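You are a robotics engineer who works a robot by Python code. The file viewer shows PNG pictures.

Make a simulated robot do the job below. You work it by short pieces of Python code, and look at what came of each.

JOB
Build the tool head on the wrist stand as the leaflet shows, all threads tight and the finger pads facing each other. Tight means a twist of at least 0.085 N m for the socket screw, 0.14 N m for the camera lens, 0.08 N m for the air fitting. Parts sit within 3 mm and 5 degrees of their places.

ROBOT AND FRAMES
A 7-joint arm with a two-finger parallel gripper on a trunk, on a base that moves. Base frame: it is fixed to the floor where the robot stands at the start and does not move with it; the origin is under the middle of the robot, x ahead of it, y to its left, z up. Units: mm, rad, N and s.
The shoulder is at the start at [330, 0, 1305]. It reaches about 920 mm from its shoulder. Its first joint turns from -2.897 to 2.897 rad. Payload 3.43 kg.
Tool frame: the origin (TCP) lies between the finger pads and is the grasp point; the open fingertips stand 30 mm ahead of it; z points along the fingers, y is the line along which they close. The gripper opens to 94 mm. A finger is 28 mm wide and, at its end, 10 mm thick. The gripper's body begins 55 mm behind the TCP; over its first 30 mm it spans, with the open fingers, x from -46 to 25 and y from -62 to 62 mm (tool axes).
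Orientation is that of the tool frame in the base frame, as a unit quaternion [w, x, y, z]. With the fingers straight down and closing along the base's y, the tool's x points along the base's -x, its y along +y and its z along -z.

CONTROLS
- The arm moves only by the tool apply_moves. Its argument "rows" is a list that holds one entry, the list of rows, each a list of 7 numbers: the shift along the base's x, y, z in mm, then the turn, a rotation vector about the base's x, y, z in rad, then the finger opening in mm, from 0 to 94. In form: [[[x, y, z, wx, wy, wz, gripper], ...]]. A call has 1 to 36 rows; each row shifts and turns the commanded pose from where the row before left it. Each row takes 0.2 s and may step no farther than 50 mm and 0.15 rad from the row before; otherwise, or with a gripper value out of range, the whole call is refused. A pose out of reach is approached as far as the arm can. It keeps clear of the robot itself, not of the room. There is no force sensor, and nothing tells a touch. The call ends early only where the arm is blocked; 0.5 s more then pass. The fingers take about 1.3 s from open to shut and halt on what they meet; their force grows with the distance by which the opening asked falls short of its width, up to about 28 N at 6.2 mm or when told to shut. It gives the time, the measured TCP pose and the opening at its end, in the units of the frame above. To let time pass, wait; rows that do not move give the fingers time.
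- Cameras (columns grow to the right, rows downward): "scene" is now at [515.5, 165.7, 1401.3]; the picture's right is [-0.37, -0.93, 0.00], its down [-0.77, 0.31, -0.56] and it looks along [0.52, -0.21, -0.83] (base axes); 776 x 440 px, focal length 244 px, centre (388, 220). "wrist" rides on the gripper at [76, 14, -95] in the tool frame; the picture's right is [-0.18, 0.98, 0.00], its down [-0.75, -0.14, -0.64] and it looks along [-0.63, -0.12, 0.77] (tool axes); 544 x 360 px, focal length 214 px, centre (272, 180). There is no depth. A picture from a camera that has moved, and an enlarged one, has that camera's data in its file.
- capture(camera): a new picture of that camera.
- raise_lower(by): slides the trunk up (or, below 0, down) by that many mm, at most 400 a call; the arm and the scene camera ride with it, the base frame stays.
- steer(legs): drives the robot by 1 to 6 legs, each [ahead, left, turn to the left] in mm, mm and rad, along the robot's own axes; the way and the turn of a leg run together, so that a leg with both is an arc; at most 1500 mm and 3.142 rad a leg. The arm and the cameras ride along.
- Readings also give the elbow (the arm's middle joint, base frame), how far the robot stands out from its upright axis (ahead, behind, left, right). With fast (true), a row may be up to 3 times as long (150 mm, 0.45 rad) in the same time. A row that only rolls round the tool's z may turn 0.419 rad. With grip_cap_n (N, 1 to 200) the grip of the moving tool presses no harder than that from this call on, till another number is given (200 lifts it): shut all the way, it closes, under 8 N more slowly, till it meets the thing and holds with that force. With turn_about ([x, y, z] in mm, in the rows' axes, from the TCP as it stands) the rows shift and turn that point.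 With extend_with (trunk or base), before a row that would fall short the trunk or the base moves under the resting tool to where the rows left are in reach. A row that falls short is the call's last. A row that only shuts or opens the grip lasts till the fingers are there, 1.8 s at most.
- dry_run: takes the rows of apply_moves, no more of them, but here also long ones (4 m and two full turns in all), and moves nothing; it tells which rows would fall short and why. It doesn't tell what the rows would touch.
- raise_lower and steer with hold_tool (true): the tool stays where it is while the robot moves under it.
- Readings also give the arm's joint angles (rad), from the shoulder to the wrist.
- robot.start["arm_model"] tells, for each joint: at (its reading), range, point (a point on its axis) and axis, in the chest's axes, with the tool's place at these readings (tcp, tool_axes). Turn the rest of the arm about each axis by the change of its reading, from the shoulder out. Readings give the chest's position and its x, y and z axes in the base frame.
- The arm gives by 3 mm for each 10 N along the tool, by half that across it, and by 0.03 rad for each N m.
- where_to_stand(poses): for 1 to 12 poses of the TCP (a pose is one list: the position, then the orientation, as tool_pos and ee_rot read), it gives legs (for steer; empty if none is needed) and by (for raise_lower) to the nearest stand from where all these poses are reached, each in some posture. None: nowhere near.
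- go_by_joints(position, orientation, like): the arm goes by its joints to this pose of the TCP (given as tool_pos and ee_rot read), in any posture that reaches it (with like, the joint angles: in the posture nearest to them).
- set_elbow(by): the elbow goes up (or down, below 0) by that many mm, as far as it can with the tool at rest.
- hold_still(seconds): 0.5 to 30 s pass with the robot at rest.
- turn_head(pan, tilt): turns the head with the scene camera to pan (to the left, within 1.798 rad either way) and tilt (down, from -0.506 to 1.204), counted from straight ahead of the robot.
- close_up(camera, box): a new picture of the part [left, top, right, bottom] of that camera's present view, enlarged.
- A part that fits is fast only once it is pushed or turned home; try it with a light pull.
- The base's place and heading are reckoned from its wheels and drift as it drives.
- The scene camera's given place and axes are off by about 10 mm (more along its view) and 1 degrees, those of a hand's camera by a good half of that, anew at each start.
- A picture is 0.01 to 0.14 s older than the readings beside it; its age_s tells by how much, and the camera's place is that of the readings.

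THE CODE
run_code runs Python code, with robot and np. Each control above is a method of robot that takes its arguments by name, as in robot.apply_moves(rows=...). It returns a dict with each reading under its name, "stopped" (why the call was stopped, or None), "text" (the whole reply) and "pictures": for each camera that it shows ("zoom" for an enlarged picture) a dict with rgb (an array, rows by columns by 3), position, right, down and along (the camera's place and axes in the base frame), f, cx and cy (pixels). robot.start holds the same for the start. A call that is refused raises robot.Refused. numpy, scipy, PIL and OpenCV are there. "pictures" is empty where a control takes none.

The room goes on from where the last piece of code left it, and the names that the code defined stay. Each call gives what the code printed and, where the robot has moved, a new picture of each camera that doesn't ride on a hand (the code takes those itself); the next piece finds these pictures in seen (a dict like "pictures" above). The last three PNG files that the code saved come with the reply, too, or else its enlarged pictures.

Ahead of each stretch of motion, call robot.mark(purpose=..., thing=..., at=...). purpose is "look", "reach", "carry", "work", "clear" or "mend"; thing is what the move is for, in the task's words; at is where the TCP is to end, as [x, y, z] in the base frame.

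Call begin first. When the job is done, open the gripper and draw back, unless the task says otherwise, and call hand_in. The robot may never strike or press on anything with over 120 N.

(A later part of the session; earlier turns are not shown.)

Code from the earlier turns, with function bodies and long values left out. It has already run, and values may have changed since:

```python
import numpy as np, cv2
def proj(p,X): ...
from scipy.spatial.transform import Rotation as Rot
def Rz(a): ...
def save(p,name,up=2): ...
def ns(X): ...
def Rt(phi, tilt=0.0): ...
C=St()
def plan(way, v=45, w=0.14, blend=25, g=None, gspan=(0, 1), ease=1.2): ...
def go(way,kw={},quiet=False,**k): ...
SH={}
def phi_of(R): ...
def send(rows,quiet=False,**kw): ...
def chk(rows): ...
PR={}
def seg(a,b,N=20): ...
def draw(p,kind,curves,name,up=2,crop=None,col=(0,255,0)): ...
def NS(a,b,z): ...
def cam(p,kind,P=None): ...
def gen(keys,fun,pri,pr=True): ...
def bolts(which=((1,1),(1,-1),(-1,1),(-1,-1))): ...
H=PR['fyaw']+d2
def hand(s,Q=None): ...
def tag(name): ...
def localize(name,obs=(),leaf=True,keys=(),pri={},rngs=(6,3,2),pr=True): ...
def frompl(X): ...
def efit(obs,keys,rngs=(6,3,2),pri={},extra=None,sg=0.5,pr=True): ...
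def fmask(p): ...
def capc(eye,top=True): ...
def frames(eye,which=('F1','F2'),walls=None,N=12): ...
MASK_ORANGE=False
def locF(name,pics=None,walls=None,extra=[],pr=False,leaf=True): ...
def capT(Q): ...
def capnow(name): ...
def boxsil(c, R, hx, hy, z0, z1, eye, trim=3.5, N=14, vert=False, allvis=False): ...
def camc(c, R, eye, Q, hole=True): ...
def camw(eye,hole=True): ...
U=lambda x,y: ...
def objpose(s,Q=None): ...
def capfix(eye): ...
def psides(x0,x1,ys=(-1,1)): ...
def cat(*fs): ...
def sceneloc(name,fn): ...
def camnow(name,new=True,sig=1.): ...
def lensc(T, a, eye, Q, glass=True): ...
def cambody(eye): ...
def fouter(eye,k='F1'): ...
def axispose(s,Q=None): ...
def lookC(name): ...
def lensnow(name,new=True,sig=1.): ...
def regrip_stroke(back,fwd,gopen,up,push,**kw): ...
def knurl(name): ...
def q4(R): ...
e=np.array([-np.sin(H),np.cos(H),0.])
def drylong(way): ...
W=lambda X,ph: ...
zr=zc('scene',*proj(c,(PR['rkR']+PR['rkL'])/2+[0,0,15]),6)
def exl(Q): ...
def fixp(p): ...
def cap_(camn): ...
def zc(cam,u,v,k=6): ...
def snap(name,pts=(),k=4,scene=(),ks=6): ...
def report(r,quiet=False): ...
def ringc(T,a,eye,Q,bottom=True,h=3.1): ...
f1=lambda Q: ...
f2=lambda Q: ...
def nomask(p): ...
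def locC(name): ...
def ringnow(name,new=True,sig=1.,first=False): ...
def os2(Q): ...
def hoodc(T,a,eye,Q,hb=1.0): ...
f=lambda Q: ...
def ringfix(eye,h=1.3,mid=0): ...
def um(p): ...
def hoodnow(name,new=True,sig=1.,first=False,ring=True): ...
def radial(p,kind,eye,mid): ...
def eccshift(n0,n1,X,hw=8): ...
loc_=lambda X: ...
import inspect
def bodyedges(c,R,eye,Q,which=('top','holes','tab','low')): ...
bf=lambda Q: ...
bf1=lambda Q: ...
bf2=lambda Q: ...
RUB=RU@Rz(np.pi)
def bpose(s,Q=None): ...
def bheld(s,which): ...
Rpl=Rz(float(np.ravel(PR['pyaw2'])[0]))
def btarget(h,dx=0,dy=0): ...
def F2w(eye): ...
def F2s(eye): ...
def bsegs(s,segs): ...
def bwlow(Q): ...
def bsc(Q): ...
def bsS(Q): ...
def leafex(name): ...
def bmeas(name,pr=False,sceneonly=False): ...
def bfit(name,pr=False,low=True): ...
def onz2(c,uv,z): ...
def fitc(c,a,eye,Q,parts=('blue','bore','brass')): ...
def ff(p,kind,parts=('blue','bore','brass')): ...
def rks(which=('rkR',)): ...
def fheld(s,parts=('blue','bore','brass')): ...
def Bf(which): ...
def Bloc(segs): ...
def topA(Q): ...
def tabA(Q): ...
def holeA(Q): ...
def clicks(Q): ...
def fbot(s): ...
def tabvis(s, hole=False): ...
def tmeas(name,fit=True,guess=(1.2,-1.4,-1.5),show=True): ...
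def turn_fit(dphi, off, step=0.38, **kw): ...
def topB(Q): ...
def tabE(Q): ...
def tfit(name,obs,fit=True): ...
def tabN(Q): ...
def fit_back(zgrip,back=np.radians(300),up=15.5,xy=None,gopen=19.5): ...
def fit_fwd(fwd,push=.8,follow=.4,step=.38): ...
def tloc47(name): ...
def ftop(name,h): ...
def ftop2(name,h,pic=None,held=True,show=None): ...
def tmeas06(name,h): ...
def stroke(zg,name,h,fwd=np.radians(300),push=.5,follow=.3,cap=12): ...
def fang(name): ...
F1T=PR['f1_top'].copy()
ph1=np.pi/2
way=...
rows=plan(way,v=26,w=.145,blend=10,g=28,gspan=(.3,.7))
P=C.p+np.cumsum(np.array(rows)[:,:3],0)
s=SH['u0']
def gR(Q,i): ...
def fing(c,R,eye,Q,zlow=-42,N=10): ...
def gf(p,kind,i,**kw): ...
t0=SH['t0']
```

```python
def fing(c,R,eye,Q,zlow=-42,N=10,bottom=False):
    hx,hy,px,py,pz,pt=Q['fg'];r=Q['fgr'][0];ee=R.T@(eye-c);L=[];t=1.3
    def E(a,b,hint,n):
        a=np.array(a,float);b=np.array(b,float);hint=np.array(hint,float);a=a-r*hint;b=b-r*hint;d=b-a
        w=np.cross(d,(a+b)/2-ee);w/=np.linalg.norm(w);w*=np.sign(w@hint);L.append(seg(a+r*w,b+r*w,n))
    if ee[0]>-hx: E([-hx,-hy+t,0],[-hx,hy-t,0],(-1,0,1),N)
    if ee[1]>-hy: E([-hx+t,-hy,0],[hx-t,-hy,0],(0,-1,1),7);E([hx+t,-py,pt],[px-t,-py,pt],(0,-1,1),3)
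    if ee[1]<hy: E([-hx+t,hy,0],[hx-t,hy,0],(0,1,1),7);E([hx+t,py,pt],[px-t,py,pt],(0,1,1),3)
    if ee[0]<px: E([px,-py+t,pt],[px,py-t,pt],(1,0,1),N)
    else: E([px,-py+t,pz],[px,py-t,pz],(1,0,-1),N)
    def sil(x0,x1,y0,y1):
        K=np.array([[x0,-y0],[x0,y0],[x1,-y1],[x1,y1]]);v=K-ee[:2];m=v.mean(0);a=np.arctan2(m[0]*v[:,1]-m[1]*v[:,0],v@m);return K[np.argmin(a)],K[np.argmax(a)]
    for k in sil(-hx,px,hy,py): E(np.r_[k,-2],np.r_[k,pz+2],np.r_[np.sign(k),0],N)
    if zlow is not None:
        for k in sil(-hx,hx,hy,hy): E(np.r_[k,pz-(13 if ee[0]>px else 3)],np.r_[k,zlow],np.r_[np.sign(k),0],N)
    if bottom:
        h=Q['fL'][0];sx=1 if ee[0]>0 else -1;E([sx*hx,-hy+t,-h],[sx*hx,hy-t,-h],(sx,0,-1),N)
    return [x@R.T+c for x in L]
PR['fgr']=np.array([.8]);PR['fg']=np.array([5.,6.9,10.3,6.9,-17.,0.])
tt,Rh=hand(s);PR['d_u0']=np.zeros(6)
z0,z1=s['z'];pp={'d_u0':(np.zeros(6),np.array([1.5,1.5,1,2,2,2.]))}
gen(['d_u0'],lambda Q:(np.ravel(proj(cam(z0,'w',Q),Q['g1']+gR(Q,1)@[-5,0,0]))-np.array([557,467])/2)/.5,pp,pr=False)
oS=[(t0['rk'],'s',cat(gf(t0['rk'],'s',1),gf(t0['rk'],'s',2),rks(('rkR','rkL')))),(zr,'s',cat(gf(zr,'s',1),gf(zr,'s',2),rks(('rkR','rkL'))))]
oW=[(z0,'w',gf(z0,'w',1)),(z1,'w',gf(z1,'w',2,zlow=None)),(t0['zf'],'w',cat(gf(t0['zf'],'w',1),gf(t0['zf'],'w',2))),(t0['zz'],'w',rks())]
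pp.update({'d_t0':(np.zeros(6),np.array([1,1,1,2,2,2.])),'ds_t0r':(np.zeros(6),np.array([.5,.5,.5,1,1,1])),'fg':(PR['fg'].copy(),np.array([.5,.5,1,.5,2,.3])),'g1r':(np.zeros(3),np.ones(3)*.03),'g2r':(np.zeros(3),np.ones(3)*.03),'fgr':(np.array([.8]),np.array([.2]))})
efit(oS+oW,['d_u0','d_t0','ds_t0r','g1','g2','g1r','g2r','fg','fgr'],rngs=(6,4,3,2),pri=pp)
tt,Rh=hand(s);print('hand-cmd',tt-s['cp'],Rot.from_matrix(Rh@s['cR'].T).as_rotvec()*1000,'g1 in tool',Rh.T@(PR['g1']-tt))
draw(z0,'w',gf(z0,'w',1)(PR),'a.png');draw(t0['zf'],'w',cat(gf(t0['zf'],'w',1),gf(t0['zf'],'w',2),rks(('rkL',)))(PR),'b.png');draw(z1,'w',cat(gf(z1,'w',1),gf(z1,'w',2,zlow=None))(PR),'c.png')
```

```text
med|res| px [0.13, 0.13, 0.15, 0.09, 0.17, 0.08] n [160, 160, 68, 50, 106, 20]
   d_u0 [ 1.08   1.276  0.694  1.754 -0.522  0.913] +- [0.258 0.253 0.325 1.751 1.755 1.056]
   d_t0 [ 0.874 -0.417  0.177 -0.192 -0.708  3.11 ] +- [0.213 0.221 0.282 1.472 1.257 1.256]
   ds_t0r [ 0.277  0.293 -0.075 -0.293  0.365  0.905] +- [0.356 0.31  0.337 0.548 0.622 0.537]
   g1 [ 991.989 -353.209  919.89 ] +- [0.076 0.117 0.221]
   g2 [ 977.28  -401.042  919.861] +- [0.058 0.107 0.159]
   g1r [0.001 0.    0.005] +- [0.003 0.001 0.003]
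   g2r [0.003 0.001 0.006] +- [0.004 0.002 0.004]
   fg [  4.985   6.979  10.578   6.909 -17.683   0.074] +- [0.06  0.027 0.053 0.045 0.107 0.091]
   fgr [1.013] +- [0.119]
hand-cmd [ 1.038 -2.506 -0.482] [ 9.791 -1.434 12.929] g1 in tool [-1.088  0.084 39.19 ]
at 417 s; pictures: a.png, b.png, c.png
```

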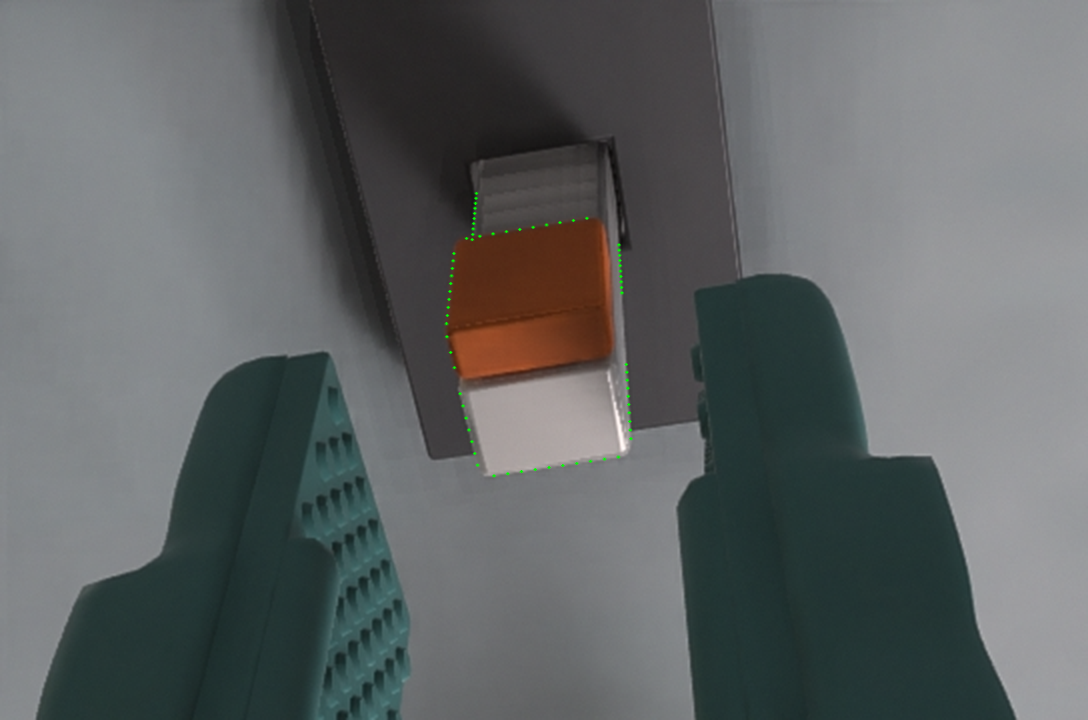

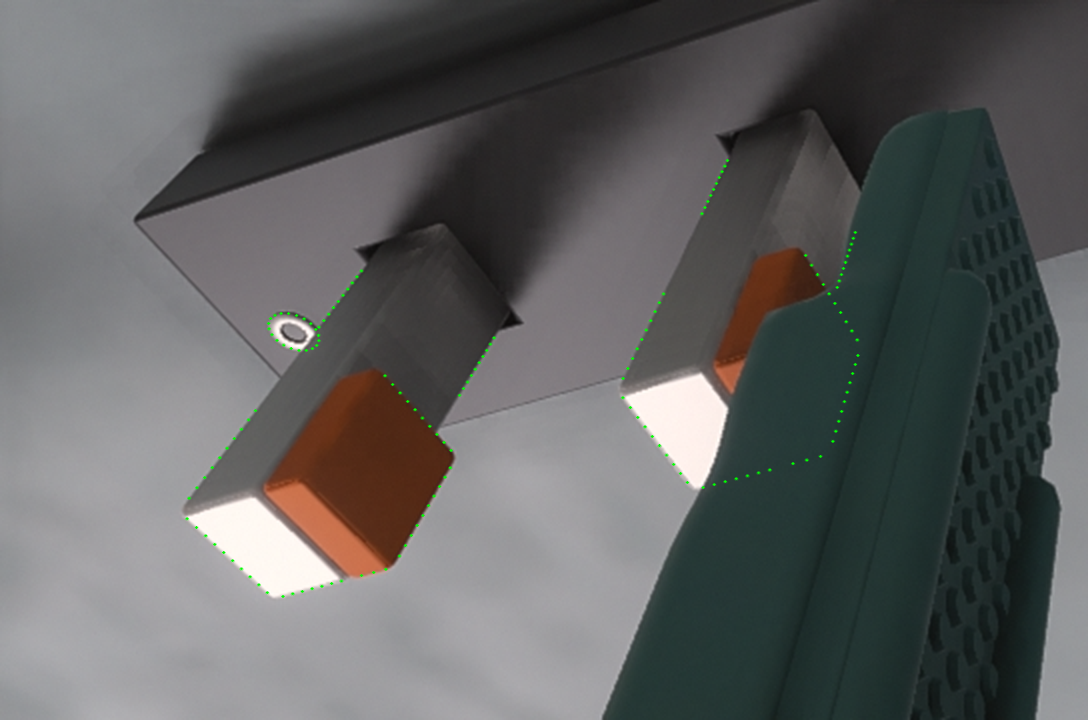

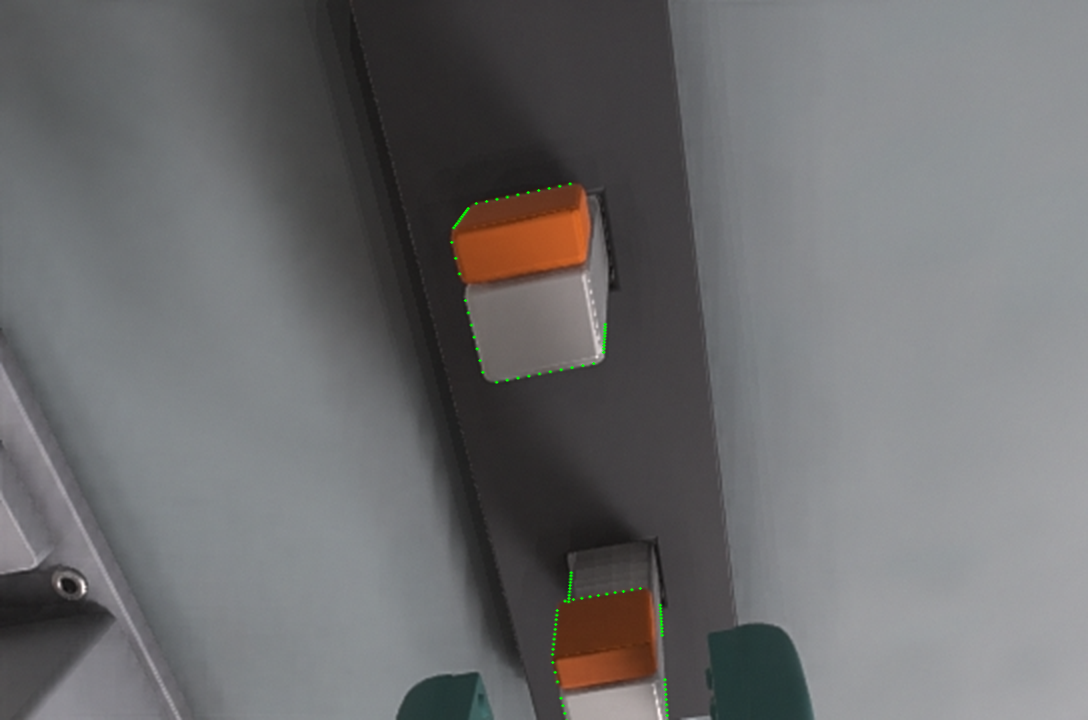

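```python
G1=np.r_[PR['g1'][:2]-[1.1,-2.3],PR['g1'][2]+12.6]
robot.mark(purpose='reach',thing='finger',at=[float(v) for v in G1])
go([(G1,Rt(ph1-.008))],v=16,g=23)
def gloc(name,i,other=None):
    s=snap(name,pts=[PR['g%d'%i]+[0,0,-18]],k=4);
    if other: s['z'].append(zc('wrist',*proj(cam(s['w'],'w'),PR['g%d'%other]+[0,0,-20]),2.5))
    s['z'].append(zc('wrist',*proj(cam(s['w'],'w'),np.r_[PR['g%d'%i][:2],874.4]-15*e),2.2))
    tag(name);dk='d_'+name;t_,_=hand(s);PR[dk][:3]=s['cp']+[1.1,-2.2,-.6]-t_
    obs=[(s['z'][0],'w',gf(s['z'][0],'w',i))]+([(s['z'][1],'w',gf(s['z'][1],'w',other,zlow=None))] if other else [])
    efit(obs,[dk],rngs=(9,5,3,2),pri={dk:(np.zeros(6),np.array([1.5,1.5,.8,2,2,2.]))})
    t_,R_=hand(s);print('hand-cmd',t_-s['cp'],Rot.from_matrix(R_@s['cR'].T).as_rotvec()*1000,'top in tool',R_.T@(PR['g%d'%i]-t_),'rot',Rot.from_matrix(R_.T@gR(PR,i)@RUB.T).as_rotvec()*1000)
    draw(s['z'][0],'w',gf(s['z'][0],'w',i)(PR),'a.png')
    if other: draw(s['z'][1],'w',gf(s['z'][1],'w',other,zlow=None)(PR),'b.png')
    return s
s=gloc('u1',1,2)
```

```text
t=418.0 cmd [ 990.889 -350.909  932.49 ] meas-cmd [ 1.311 -1.291  0.71 ] rot(mrad) [ 7.637  3.107 11.47 ] open 22.9 q [ 1.21   1.457 -2.103  2.391  1.096 -1.299  0.003] elb [810.9, -628.2, 1240.7] trunk 113.0 
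med|res| px [0.16, 0.1] n [69, 50]
   d_u1 [ 0.027 -0.169 -0.257  0.883 -1.163  1.931] +- [0.102 0.122 0.104 1.064 0.939 0.558]
hand-cmd [ 0.813 -1.318  0.359] [11.114 -0.003 11.074] top in tool [ 0.992 -0.606 12.948] rot [ 2.889  9.46  -2.23 ]
at 418 s; pictures: scene, a.png, b.png
```

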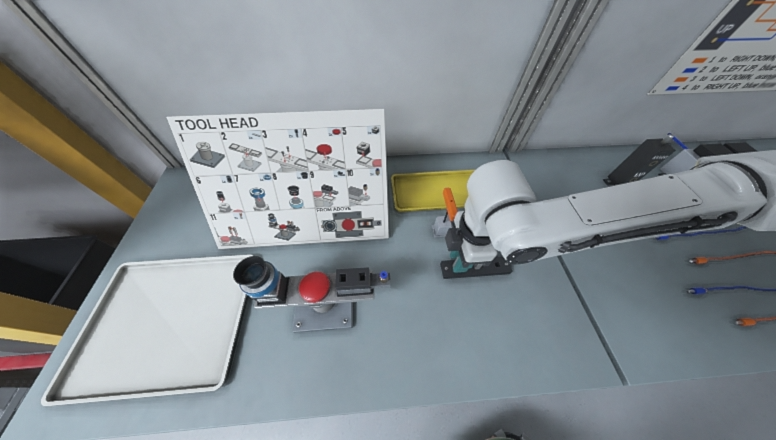

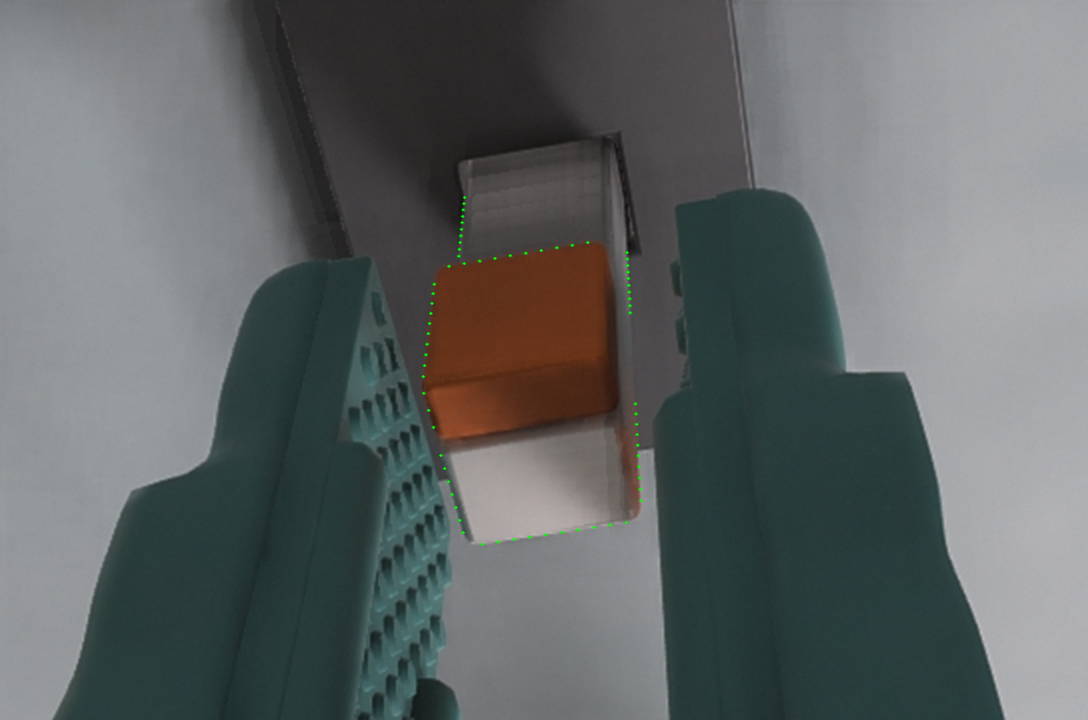

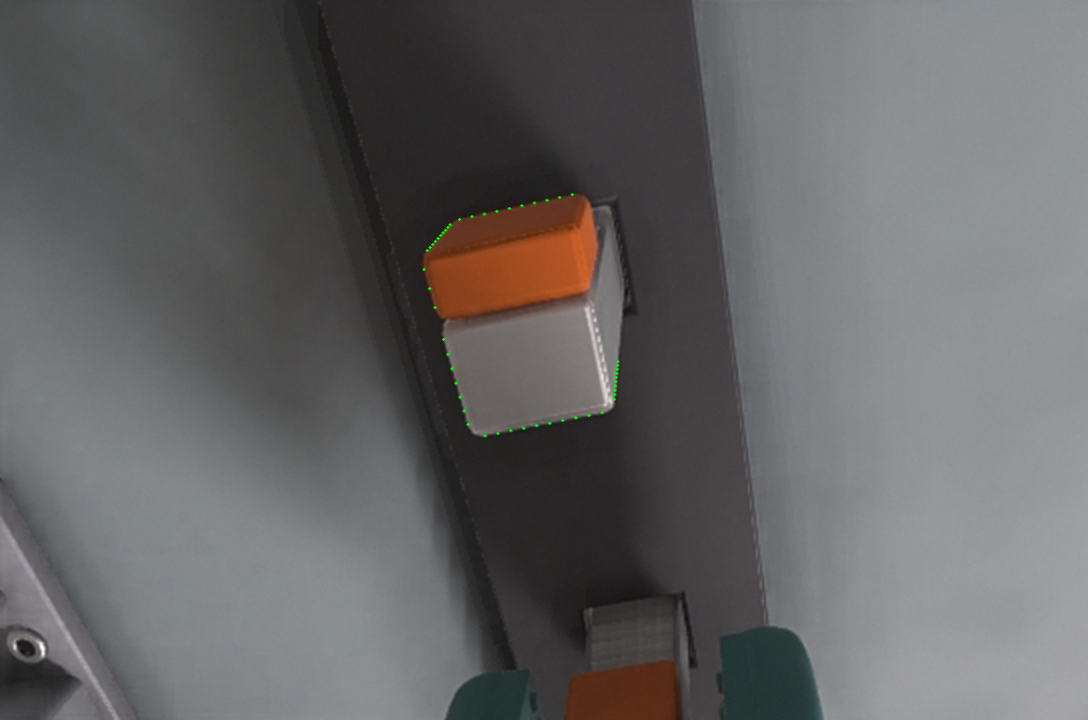

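```python
send([[0,0,0,0,0,0,0]],grip_cap_n=200)
def gheld(s,**kw):
    eye=cam(s['w'],'w')['position']
    return lambda Q:fing(*bpose(s,Q),eye,Q,**kw)
def ginhand(name,i,ref):
    s=snap(name,pts=[PR['g%d'%i]+[0,0,-18]],k=4);tag(name)
    t_,R_=hand(SH[ref]);op=R_.T@(PR['g%d'%i]-t_);op[1]=-.22;orr=Rot.from_matrix(R_.T@gR(PR,i)@RUB.T).as_rotvec();orr[0]=orr[2]=0
    PR['op']=op.copy();PR['or']=orr.copy()
    efit([(s['z'][0],'w',gheld(s))],['op','or'],rngs=(5,3,2),pri={'op':(op,np.array([.4,.3,.2])),'or':(orr,np.array([.005,.01,.005]))})
    draw(s['z'][0],'w',gheld(s)(PR),'a.png');return s
s=ginhand('u2',1,'u1')
zs=SH['u0']['sz'][0];eS=cam(zs,'s')['position'];zs['shot']='ds_u0';PR['ds_u0']=PR['ds_t0'].copy()
py0=PR['pyaw2'].copy() if hasattr(PR['pyaw2'],'copy') else PR['pyaw2'];B1=PR['B'].copy();By1=PR['Byaw'].copy()
efit([(zs,'s',cat(F2s(eS),capfix(eS),psides(20,100,(-1,)),psides(22,38,(1,)),Bf(('top','holes'))))],['ds_u0','pyaw2','B','Byaw'],rngs=(5,3,2),pri={'ds_u0':(PR['ds_t0'].copy(),np.array([.3,.3,.3,.5,.5,.5])),'B':(B1,np.array([1,1,.1]))})
print('plate turn mrad',(PR['pyaw2']-py0)*1000,'B shift',Rpl.T@(PR['B']-B1),'Byaw',(PR['Byaw']-By1)*1000)
draw(zs,'s',cat(F2s(eS),capfix(eS),Bf(('top','holes','tab')))(PR),'b.png')
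```

```text
t=419.0 cmd [ 990.889 -350.909  932.49 ] meas-cmd [ 1.511 -1.491  0.51 ] rot(mrad) [ 7.637  3.107 11.47 ] open 13.2 q [ 1.21   1.457 -2.103  2.389  1.096 -1.299  0.003] elb [806.1, -626.8, 1242.2] trunk 113.0 
med|res| px [0.18] n [41]
   op [ 0.666 -0.153 12.89 ] +- [0.13  0.05  0.175]
   or [0.001 0.015 0.001] +- [0.002 0.007 0.004]
med|res| px [0.21] n [268]
   ds_u0 [-0.039  0.046 -0.111 -0.546  0.508  1.683] +- [0.19  0.191 0.192 0.403 0.382 0.482]
   pyaw2 -1.8715 +- 0.0008
   B [1011.404 -123.033  986.535] +- [0.07  0.05  0.097]
   Byaw [-1.879] +- [0.001]
plate turn mrad -3.7345295636204145 B shift [-0.333 -0.141 -0.014] Byaw [-15.27]
at 419 s; pictures: scene, a.png, b.png
```

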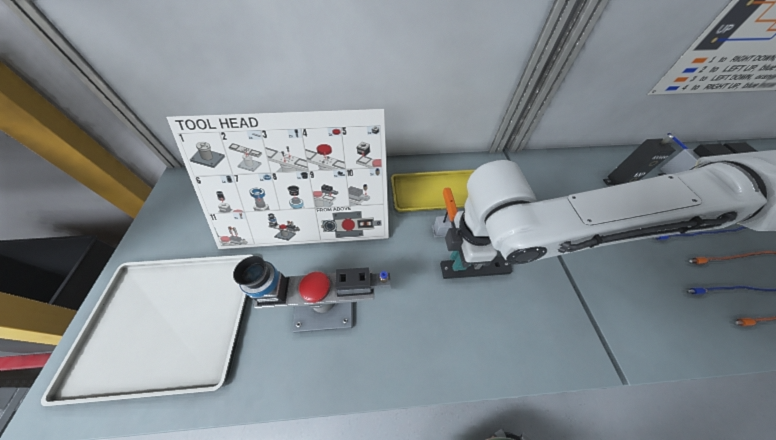

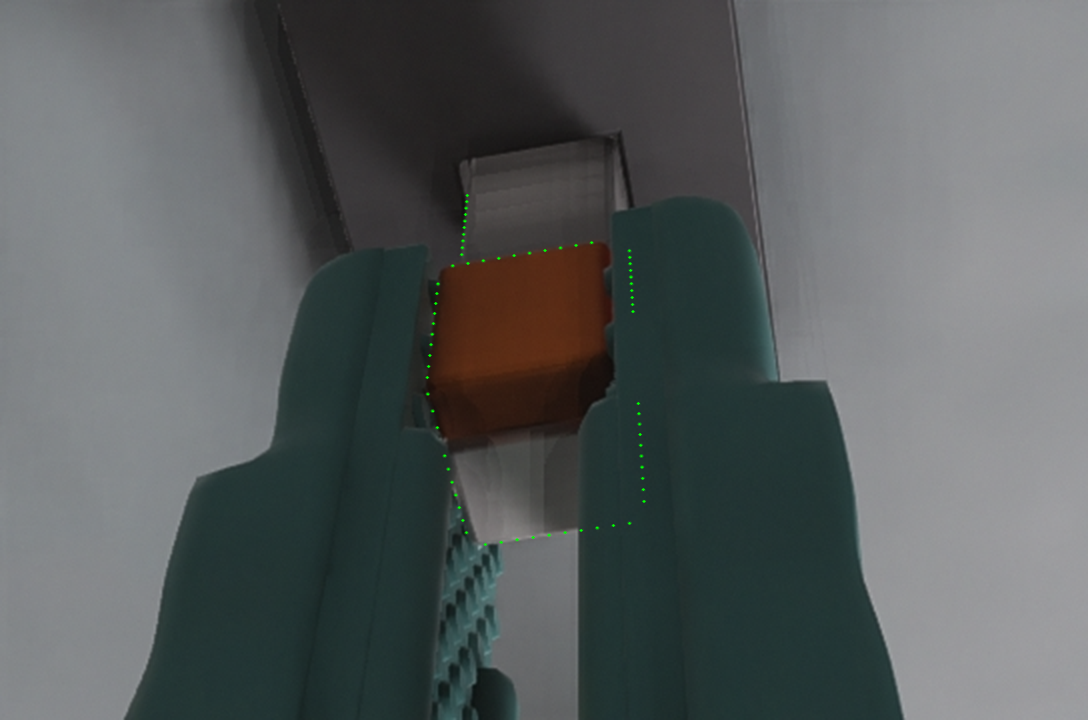

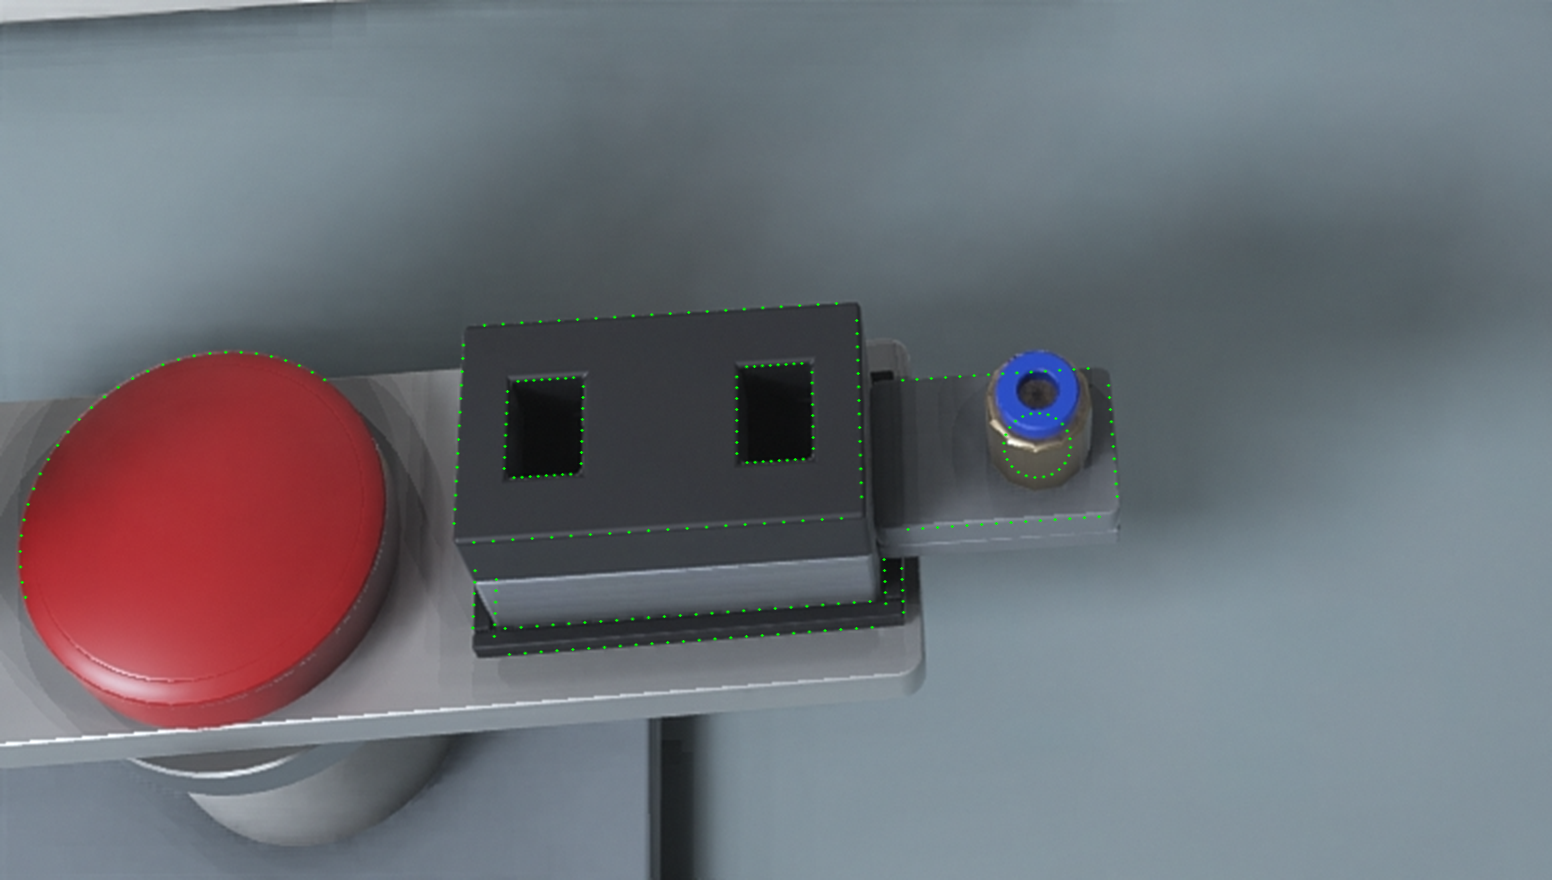

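```python
RBy=Rz(PR['Byaw'][0]);Rpl=Rz(float(np.ravel(PR['pyaw2'])[0]))
def HL(sx,Q=None):
    Q=PR if Q is None else Q;return Q['B']+Rz(Q['Byaw'][0])@[sx*Q['bh'][0],0,0]
PR['op']=np.array([0.8,-0.17,12.9]);PR['or']=np.array([0.001,0.011,0.])
def gtarget(sx,ztop,off=(1.3,-1.8,-1.0),roff=(4e-3,-2e-3,6e-3)):
    Rg=RBy@(Rz(np.pi) if sx>0 else np.eye(3));Rb=Rot.from_rotvec(PR['or']).as_matrix()@RUB
    R=Rg@Rb.T;P=HL(sx)+[0,0,ztop]-R@PR['op']
    return P-np.array(off),Rot.from_rotvec(-np.array(roff)).as_matrix()@R
PT,RP=gtarget(-1,68)
print(PT,phi_of(RP))
way=[(C.p+[0,0,40],C.R),(NS(1040,-15,1035),C.R),(NS(1015,85,1082),RP),(PT+[0,0,14],RP),(PT,RP)]
rows=plan(way,v=42,blend=18)
P=C.p+np.cumsum(np.array(rows)[:,:3],0)
print(np.round([np.r_[ns(p)[:2],p[2]] for p in P],1),chk(rows))
robot.mark(purpose='carry',thing='finger',at=[float(v) for v in PT+[0,0,-25]])
send(rows)
s=snap('u3',pts=[HL(-1)+[0,0,22]],k=4,scene=[frompl([75,0,50])],ks=6)
s['z'].append(zc('wrist',*proj(cam(s['w'],'w'),PR['B']+RBy@[22,0,-5]),2.6));tag('u3')
save(s['z'][0],'a.png');save(s['z'][1],'b.png');save(s['sz'][0],'c.png')
```

```text
[1015.319 -104.322 1068.443] 1.5567792972011167
[[1050.3  -42.3  949.1]
 [1047.8  -35.7  987.5]
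 [1041.9  -19.8 1023.5]
 [1034.     9.2 1046.4]
 [1025.1   44.4 1062.9]
 [1016.5   79.8 1078.9]
 [1010.9  118.6 1082.1]
 [1006.   158.2 1082.3]
 [1001.4  195.4 1080. ]
 [1000.8  200.4 1068.4]] every row is in reach
t=421.4 cmd [1015.319 -104.322 1068.443] meas-cmd [ 0.981 -1.178  0.457] rot(mrad) [ 7.193 -1.831 15.868] open 13.2 q [ 0.527  1.613 -1.691  2.316  1.515 -1.44   0.518] elb [986.7, -448.8, 1312.5] trunk 113.0
at 421 s; pictures: scene, a.png, b.png, c.png
```

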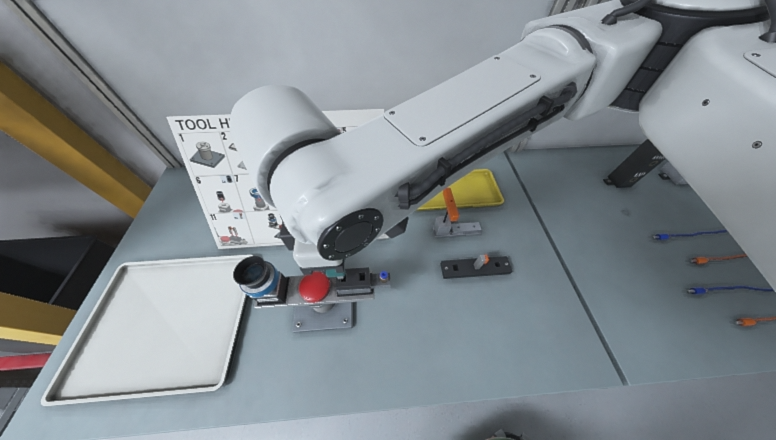

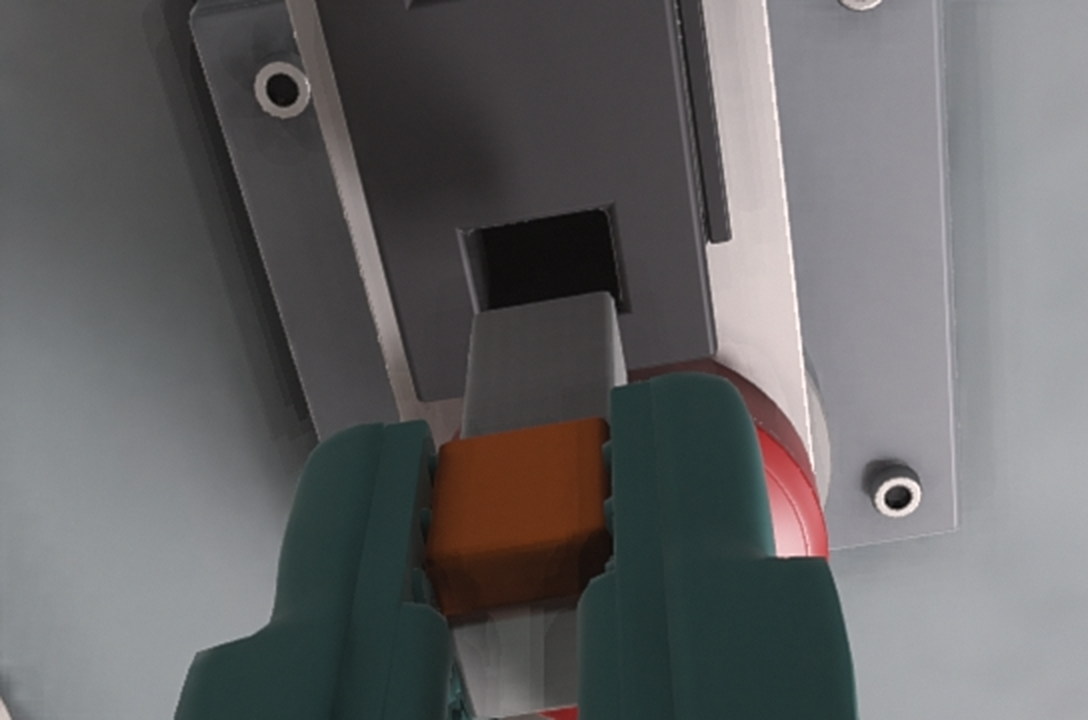

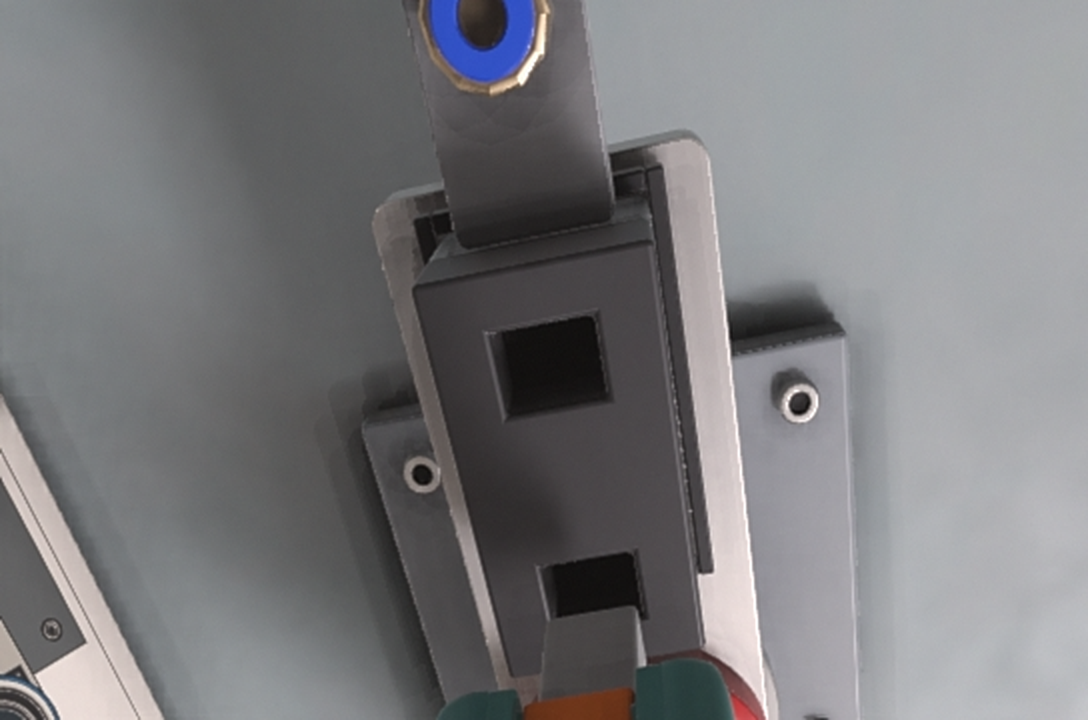

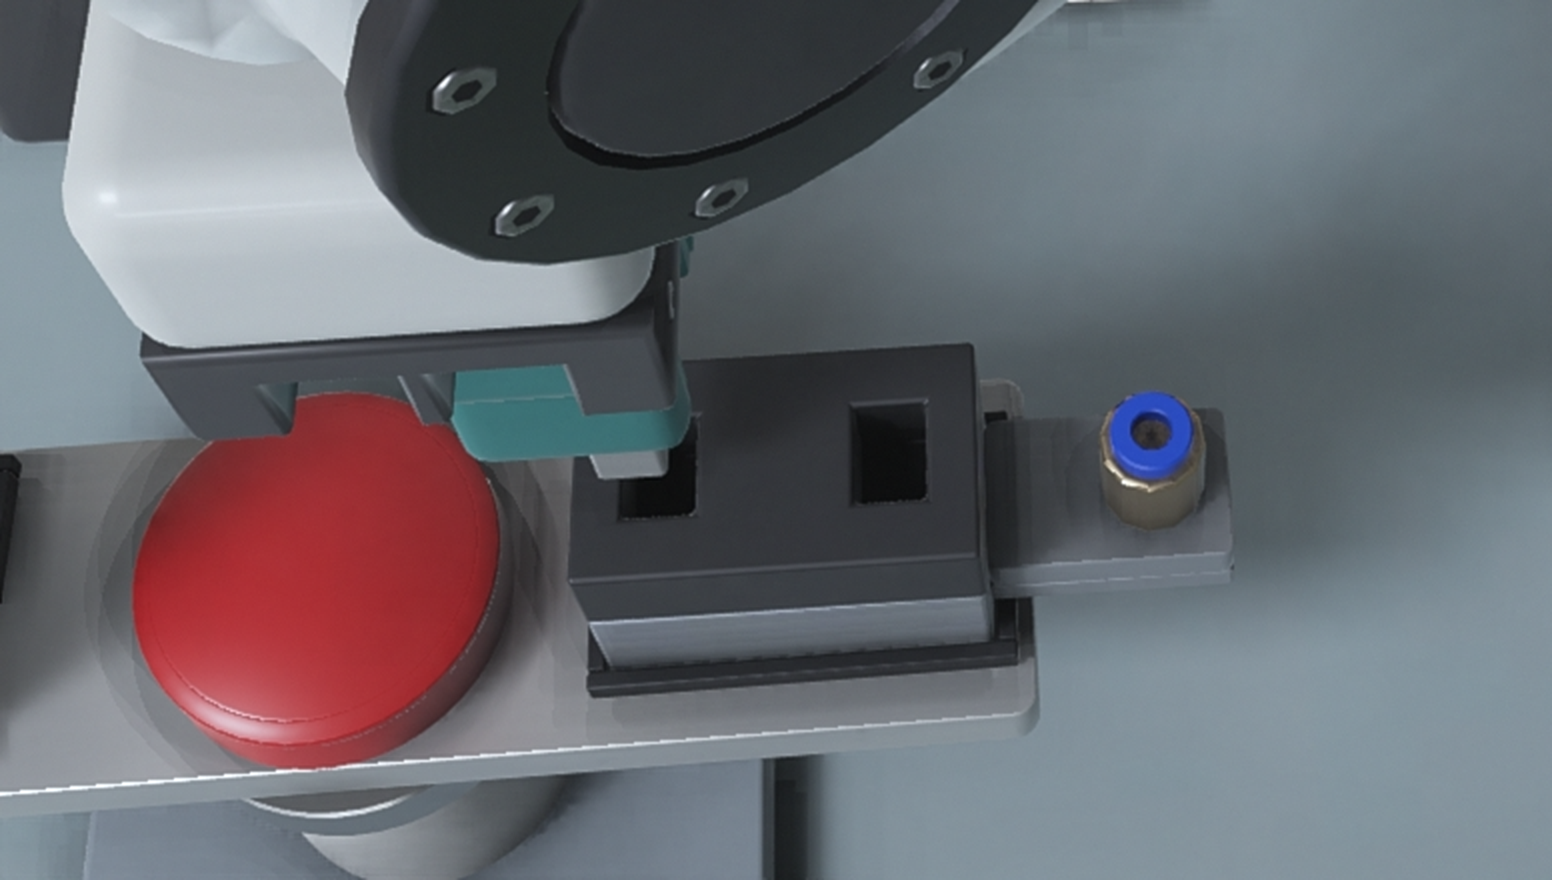

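```python
PR['fL']=np.array([53.])
def topC(Q,xr=(-27,27),ends=(1,)):
    hx,hy=Q['bd'];L=[seg([xr[0],hy,0],[xr[1],hy,0],26),seg([xr[0],-hy,0],[xr[1],-hy,0],26)]
    return L+[seg([k*hx,-hy+2,0],[k*hx,hy-2,0],16) for k in ends]
def holeE(Q,sx,sides=(0,1,2,3)):
    x0,a,b=Q['bh'];E=[seg([sx*x0-a,-b+1.5,0],[sx*x0-a,b-1.5,0],8),seg([sx*x0+a,-b+1.5,0],[sx*x0+a,b-1.5,0],8),seg([sx*x0-a+1.5,b,0],[sx*x0+a-1.5,b,0],8),seg([sx*x0-a+1.5,-b,0],[sx*x0+a-1.5,-b,0],8)]
    return [E[i] for i in sides]
def gscene(s,eS,zr_=(2,9)):
    def f(Q):
        c,R=bpose(s,Q);hx,hy=Q['fg'][:2];h=Q['fL'][0];r=Q['fgr'][0];ee=R.T@(eS-c);L=[]
        def E(a,b,hint,n):
            a=np.array(a,float);b=np.array(b,float);hint=np.array(hint,float);a=a-r*hint;b=b-r*hint;d=b-a
            w=np.cross(d,(a+b)/2-ee);w/=np.linalg.norm(w);w*=np.sign(w@hint);L.append(seg(a+r*w,b+r*w,n))
        sy=np.sign(ee[1]);E([-hx+1.3,sy*hy,-h],[hx-1.3,sy*hy,-h],(0,sy,-1),8)
        K=np.array([[-hx,-hy],[-hx,hy],[hx,-hy],[hx,hy]]);v=K-ee[:2];m=v.mean(0);a=np.arctan2(m[0]*v[:,1]-m[1]*v[:,0],v@m)
        for k in (K[np.argmin(a)],K[np.argmax(a)]):
            near=np.sign(k[1])==sy
            if near: E(np.r_[k,-h+zr_[0]],np.r_[k,-h+zr_[1]],np.r_[np.sign(k),0],5)
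        sx=np.sign(ee[0]);E([sx*hx,sy*(hy-1.3),-h],[sx*hx,sy*(hy-3.5),-h],(sx,0,-1),3)
        return [x@R.T+c for x in L]
    return f
s=SH['u3'];z0,z1=s['z'];zs=s['sz'][0];eS=cam(zs,'s')['position'];zs['shot']='ds_u3';PR['ds_u3']=PR['ds_u0'].copy()
bS=Bloc(lambda Q:topC(Q,(-8,27),(1,))+holeE(Q,1)+holeE(Q,-1,(3,)))
efit([(zs,'s',cat(F2s(eS),psides(20,100,(-1,)),bS))],['ds_u3'],rngs=(4,2),pri={'ds_u3':(PR['ds_u0'].copy(),np.array([.3,.3,.3,.5,.5,.5]))})
t_,_=hand(s);PR['d_u3'][:3]=s['cp']+[1.3,-1.8,-.6]-t_
bW=Bloc(lambda Q:topC(Q)+holeE(Q,1)+holeE(Q,-1,(1,)))
localize('u3',[(z1,'w',cat(bW,bolts()))],rngs=(7,4,2))
efit([(z0,'w',gheld(s,zlow=-48,bottom=True))],['fL'],rngs=(8,4,2))
draw(z0,'w',cat(gheld(s,zlow=-48,bottom=True),bW)(PR),'a.png');draw(z1,'w',cat(bW,bolts())(PR),'b.png');draw(zs,'s',cat(bS,gscene(s,eS))(PR),'c.png')
```

```text
med|res| px [0.2] n [193]
   ds_u3 [-0.132 -0.058  0.136 -0.58   0.5    1.807] +- [0.185 0.178 0.213 0.391 0.372 0.427]
med|res| px [0.31] n [140]
   d_u3 [-0.552 -0.462 -0.909 -0.175 -2.729  0.564] +- [0.105 0.102 0.183 0.486 0.57  0.225]
leaf pts 72 d [-0.552 -0.462 -0.909 -0.175 -2.729  0.564] hand [1016.565 -105.223 1067.691] hand-cmd [ 1.245 -0.901 -0.752] rot [ 7.496 -4.325 16.949]
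med|res| px [0.3] n [46]
   fL [53.491] +- [0.074]
at 421 s; pictures: a.png, b.png, c.png
```

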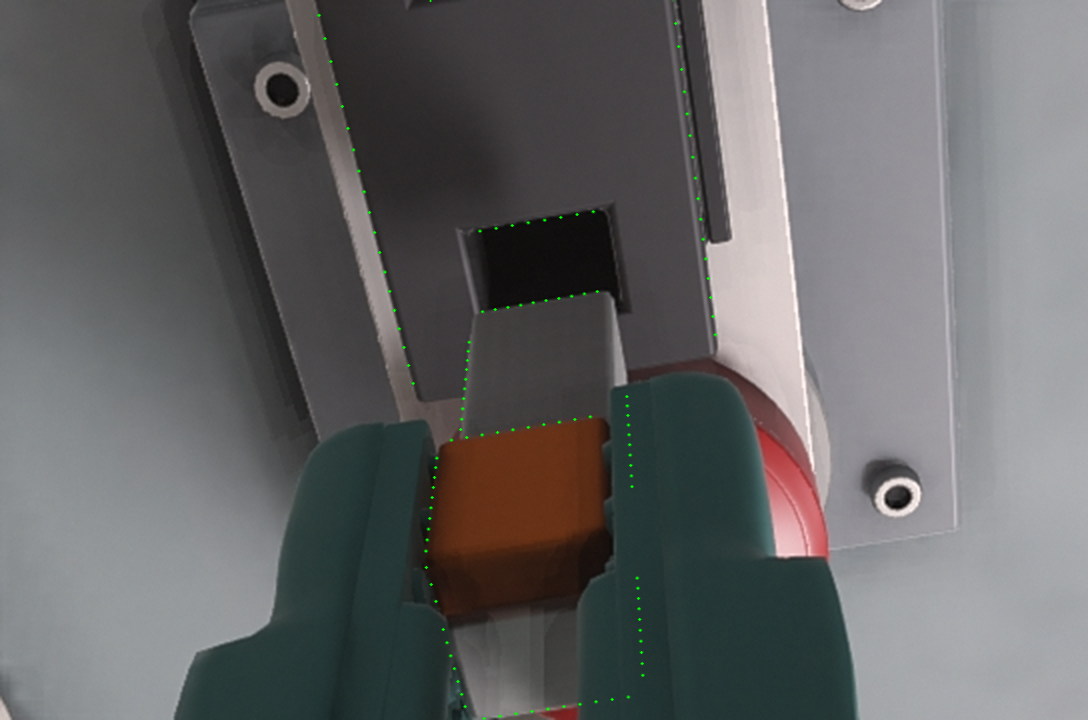

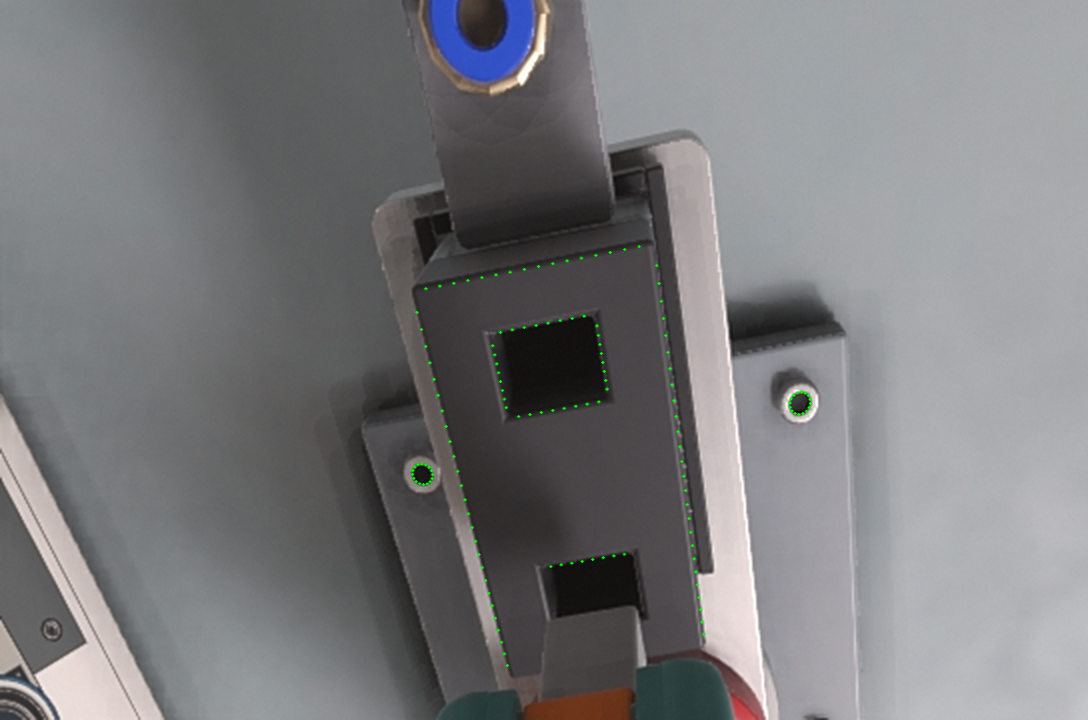

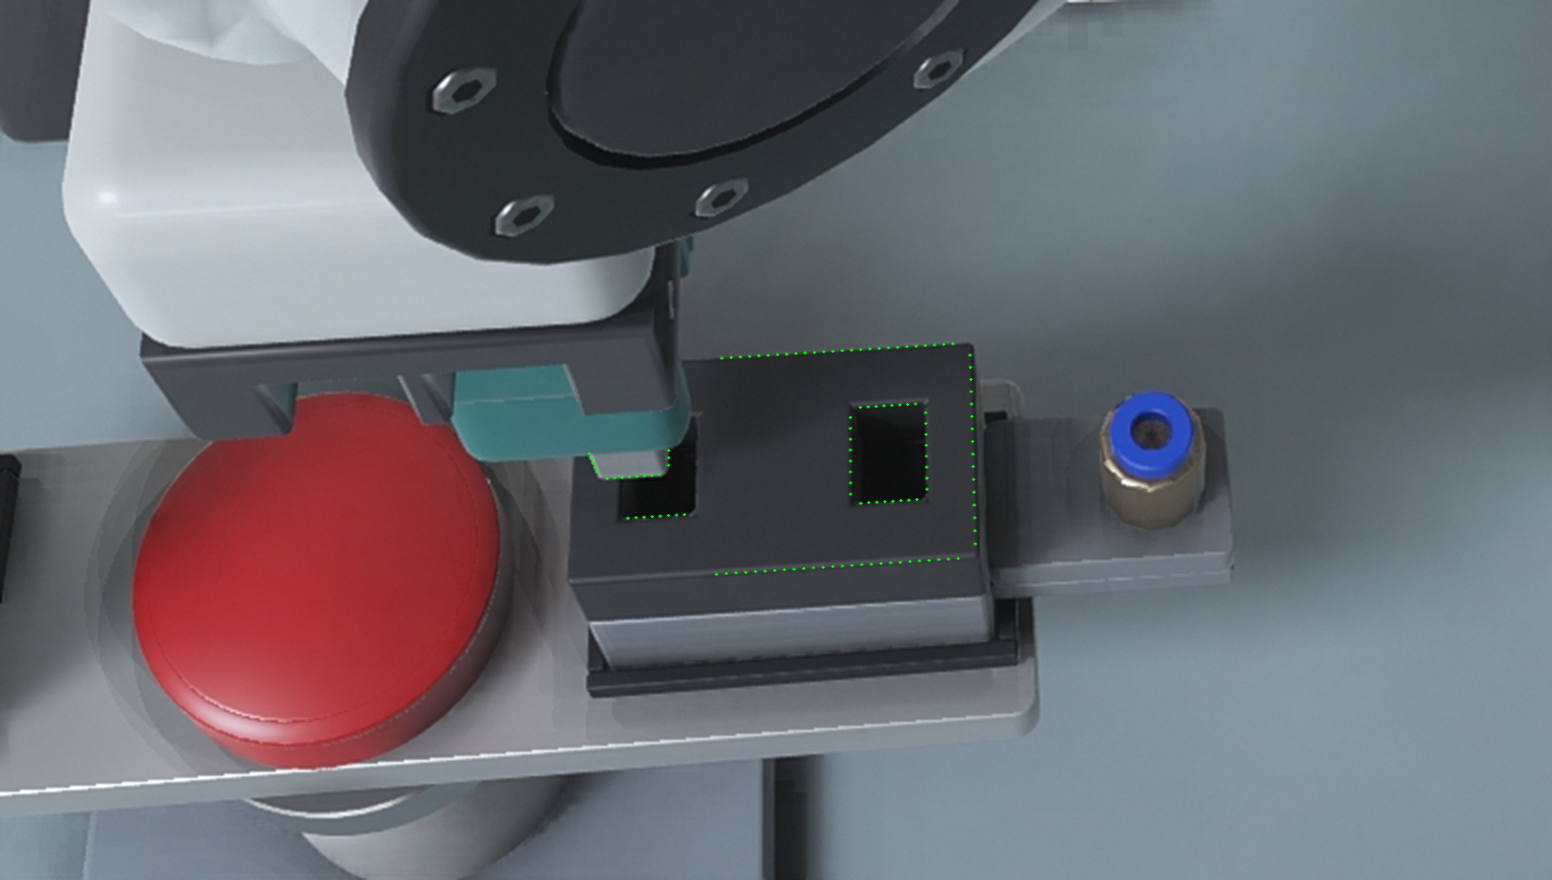

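```python
def greport(s,sx):
    c,R=bpose(s);b=c-R[:,2]*PR['fL'][0];Rg=RBy@(Rz(np.pi) if sx>0 else np.eye(3));t_,R_=hand(s)
    print('bottom-hole (body axes)',RBy.T@(b-HL(sx)),'top',RBy.T@(c-HL(sx)),'rot',RBy.T@Rot.from_matrix(R@Rg.T).as_rotvec()*1000,'hand-cmd',t_-s['cp'],'op',PR['op'],'or',PR['or'])
    return b
efit([(z0,'w',gheld(s,zlow=-48,bottom=True)),(zs,'s',gscene(s,eS))],['op','or','fL'],rngs=(3,2),pri={'op':(PR['op'].copy(),np.array([.4,.3,.2])),'or':(PR['or'].copy(),np.array([.005,.01,.005]))})
b=greport(s,-1)
```

```text
med|res| px [0.16, 0.17] n [47, 13]
   op [ 0.752 -0.134 12.822] +- [0.122 0.057 0.173]
   or [0.001 0.009 0.001] +- [0.002 0.003 0.004]
   fL [53.903] +- [0.238]
bottom-hole (body axes) [-1.255 -0.256 14.423] top [-0.941 -0.339 68.325] rot [1.548 5.776 9.7  ] hand-cmd [ 1.245 -0.901 -0.752] op [ 0.752 -0.134 12.822] or [0.001 0.009 0.001]
at 421 s; pictures: none, as the robot has not moved
```

```python
def gmeas(name,sx,bottom=True,h=12,show=True):
    s=snap(name,pts=[HL(sx)+[0,0,h]],k=4,scene=[frompl([75,0,50])],ks=6)
    s['z'].append(zc('wrist',*proj(cam(s['w'],'w'),PR['B']+RBy@[22*-sx,0,-5]),2.6));tag(name)
    return gfit(name,sx,bottom,show)
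def gfit(name,sx,bottom=True,show=True):
    s=SH[name];z0,z1=s['z'];zs=s['sz'][0];eS=cam(zs,'s')['position'];ks='ds_'+name;zs['shot']=ks;PR[ks]=PR['ds_u0'].copy()
    efit([(zs,'s',cat(F2s(eS),psides(20,100,(-1,)),bS))],[ks],rngs=(4,2),pri={ks:(PR['ds_u0'].copy(),np.array([.3,.3,.3,.5,.5,.5]))},pr=False)
    PR['d_'+name]=np.zeros(6)
    localize(name,[(z1,'w',cat(bW,bolts()))],rngs=(7,4,2),pr=False)
    c,R=bpose(s);zl=max(-48,PR['B'][2]+2-c[2])
    gw=gheld(s,zlow=zl if zl<-33 else None,bottom=bottom)
    efit([(z0,'w',gw)]+([(zs,'s',gscene(s,eS))] if bottom and sx<0 else []),['op','or'],rngs=(4,3,2),pri={'op':(PR['op'].copy(),np.array([.15,.15,.5])),'or':(PR['or'].copy(),np.array([.003,.004,.003]))},pr=False)
    greport(s,sx)
    if show: draw(z0,'w',cat(gw,bW)(PR),'a.png');draw(zs,'s',cat(bS,gscene(s,eS))(PR),'b.png')
    return s
d=RBy@np.array([1.25,.25,0])
send([list(d*.7+[0,0,-4.5])+[0,0,-.008,0],list(d*.3+[0,0,-4.5])+[0,0,0,0],[0,0,-2.8,0,0,0,0]])
s=gmeas('u4',-1)
```

```text
t=422.3 cmd [1015.179 -105.589 1056.643] meas-cmd [ 0.621 -2.411 -0.243] rot(mrad) [ 7.641  0.967 13.875] open 13.2 q [ 0.531  1.593 -1.719  2.316  1.482 -1.433  0.525] elb [985.1, -452.5, 1304.2] trunk 113.0 
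leaf pts 67 d [-0.116  0.111 -0.291  0.557 -3.09   1.428] hand [1016.623 -107.137 1055.75 ] hand-cmd [ 1.444 -1.548 -0.892] rot [ 8.006 -4.387 15.933]
bottom-hole (body axes) [0.474 0.367 2.489] top [ 0.876  0.306 56.391] rot [1.152 7.498 0.492] hand-cmd [ 1.444 -1.548 -0.892] op [ 0.768 -0.152 12.815] or [0.001 0.008 0.001]
at 422 s; pictures: scene, a.png, b.png
```

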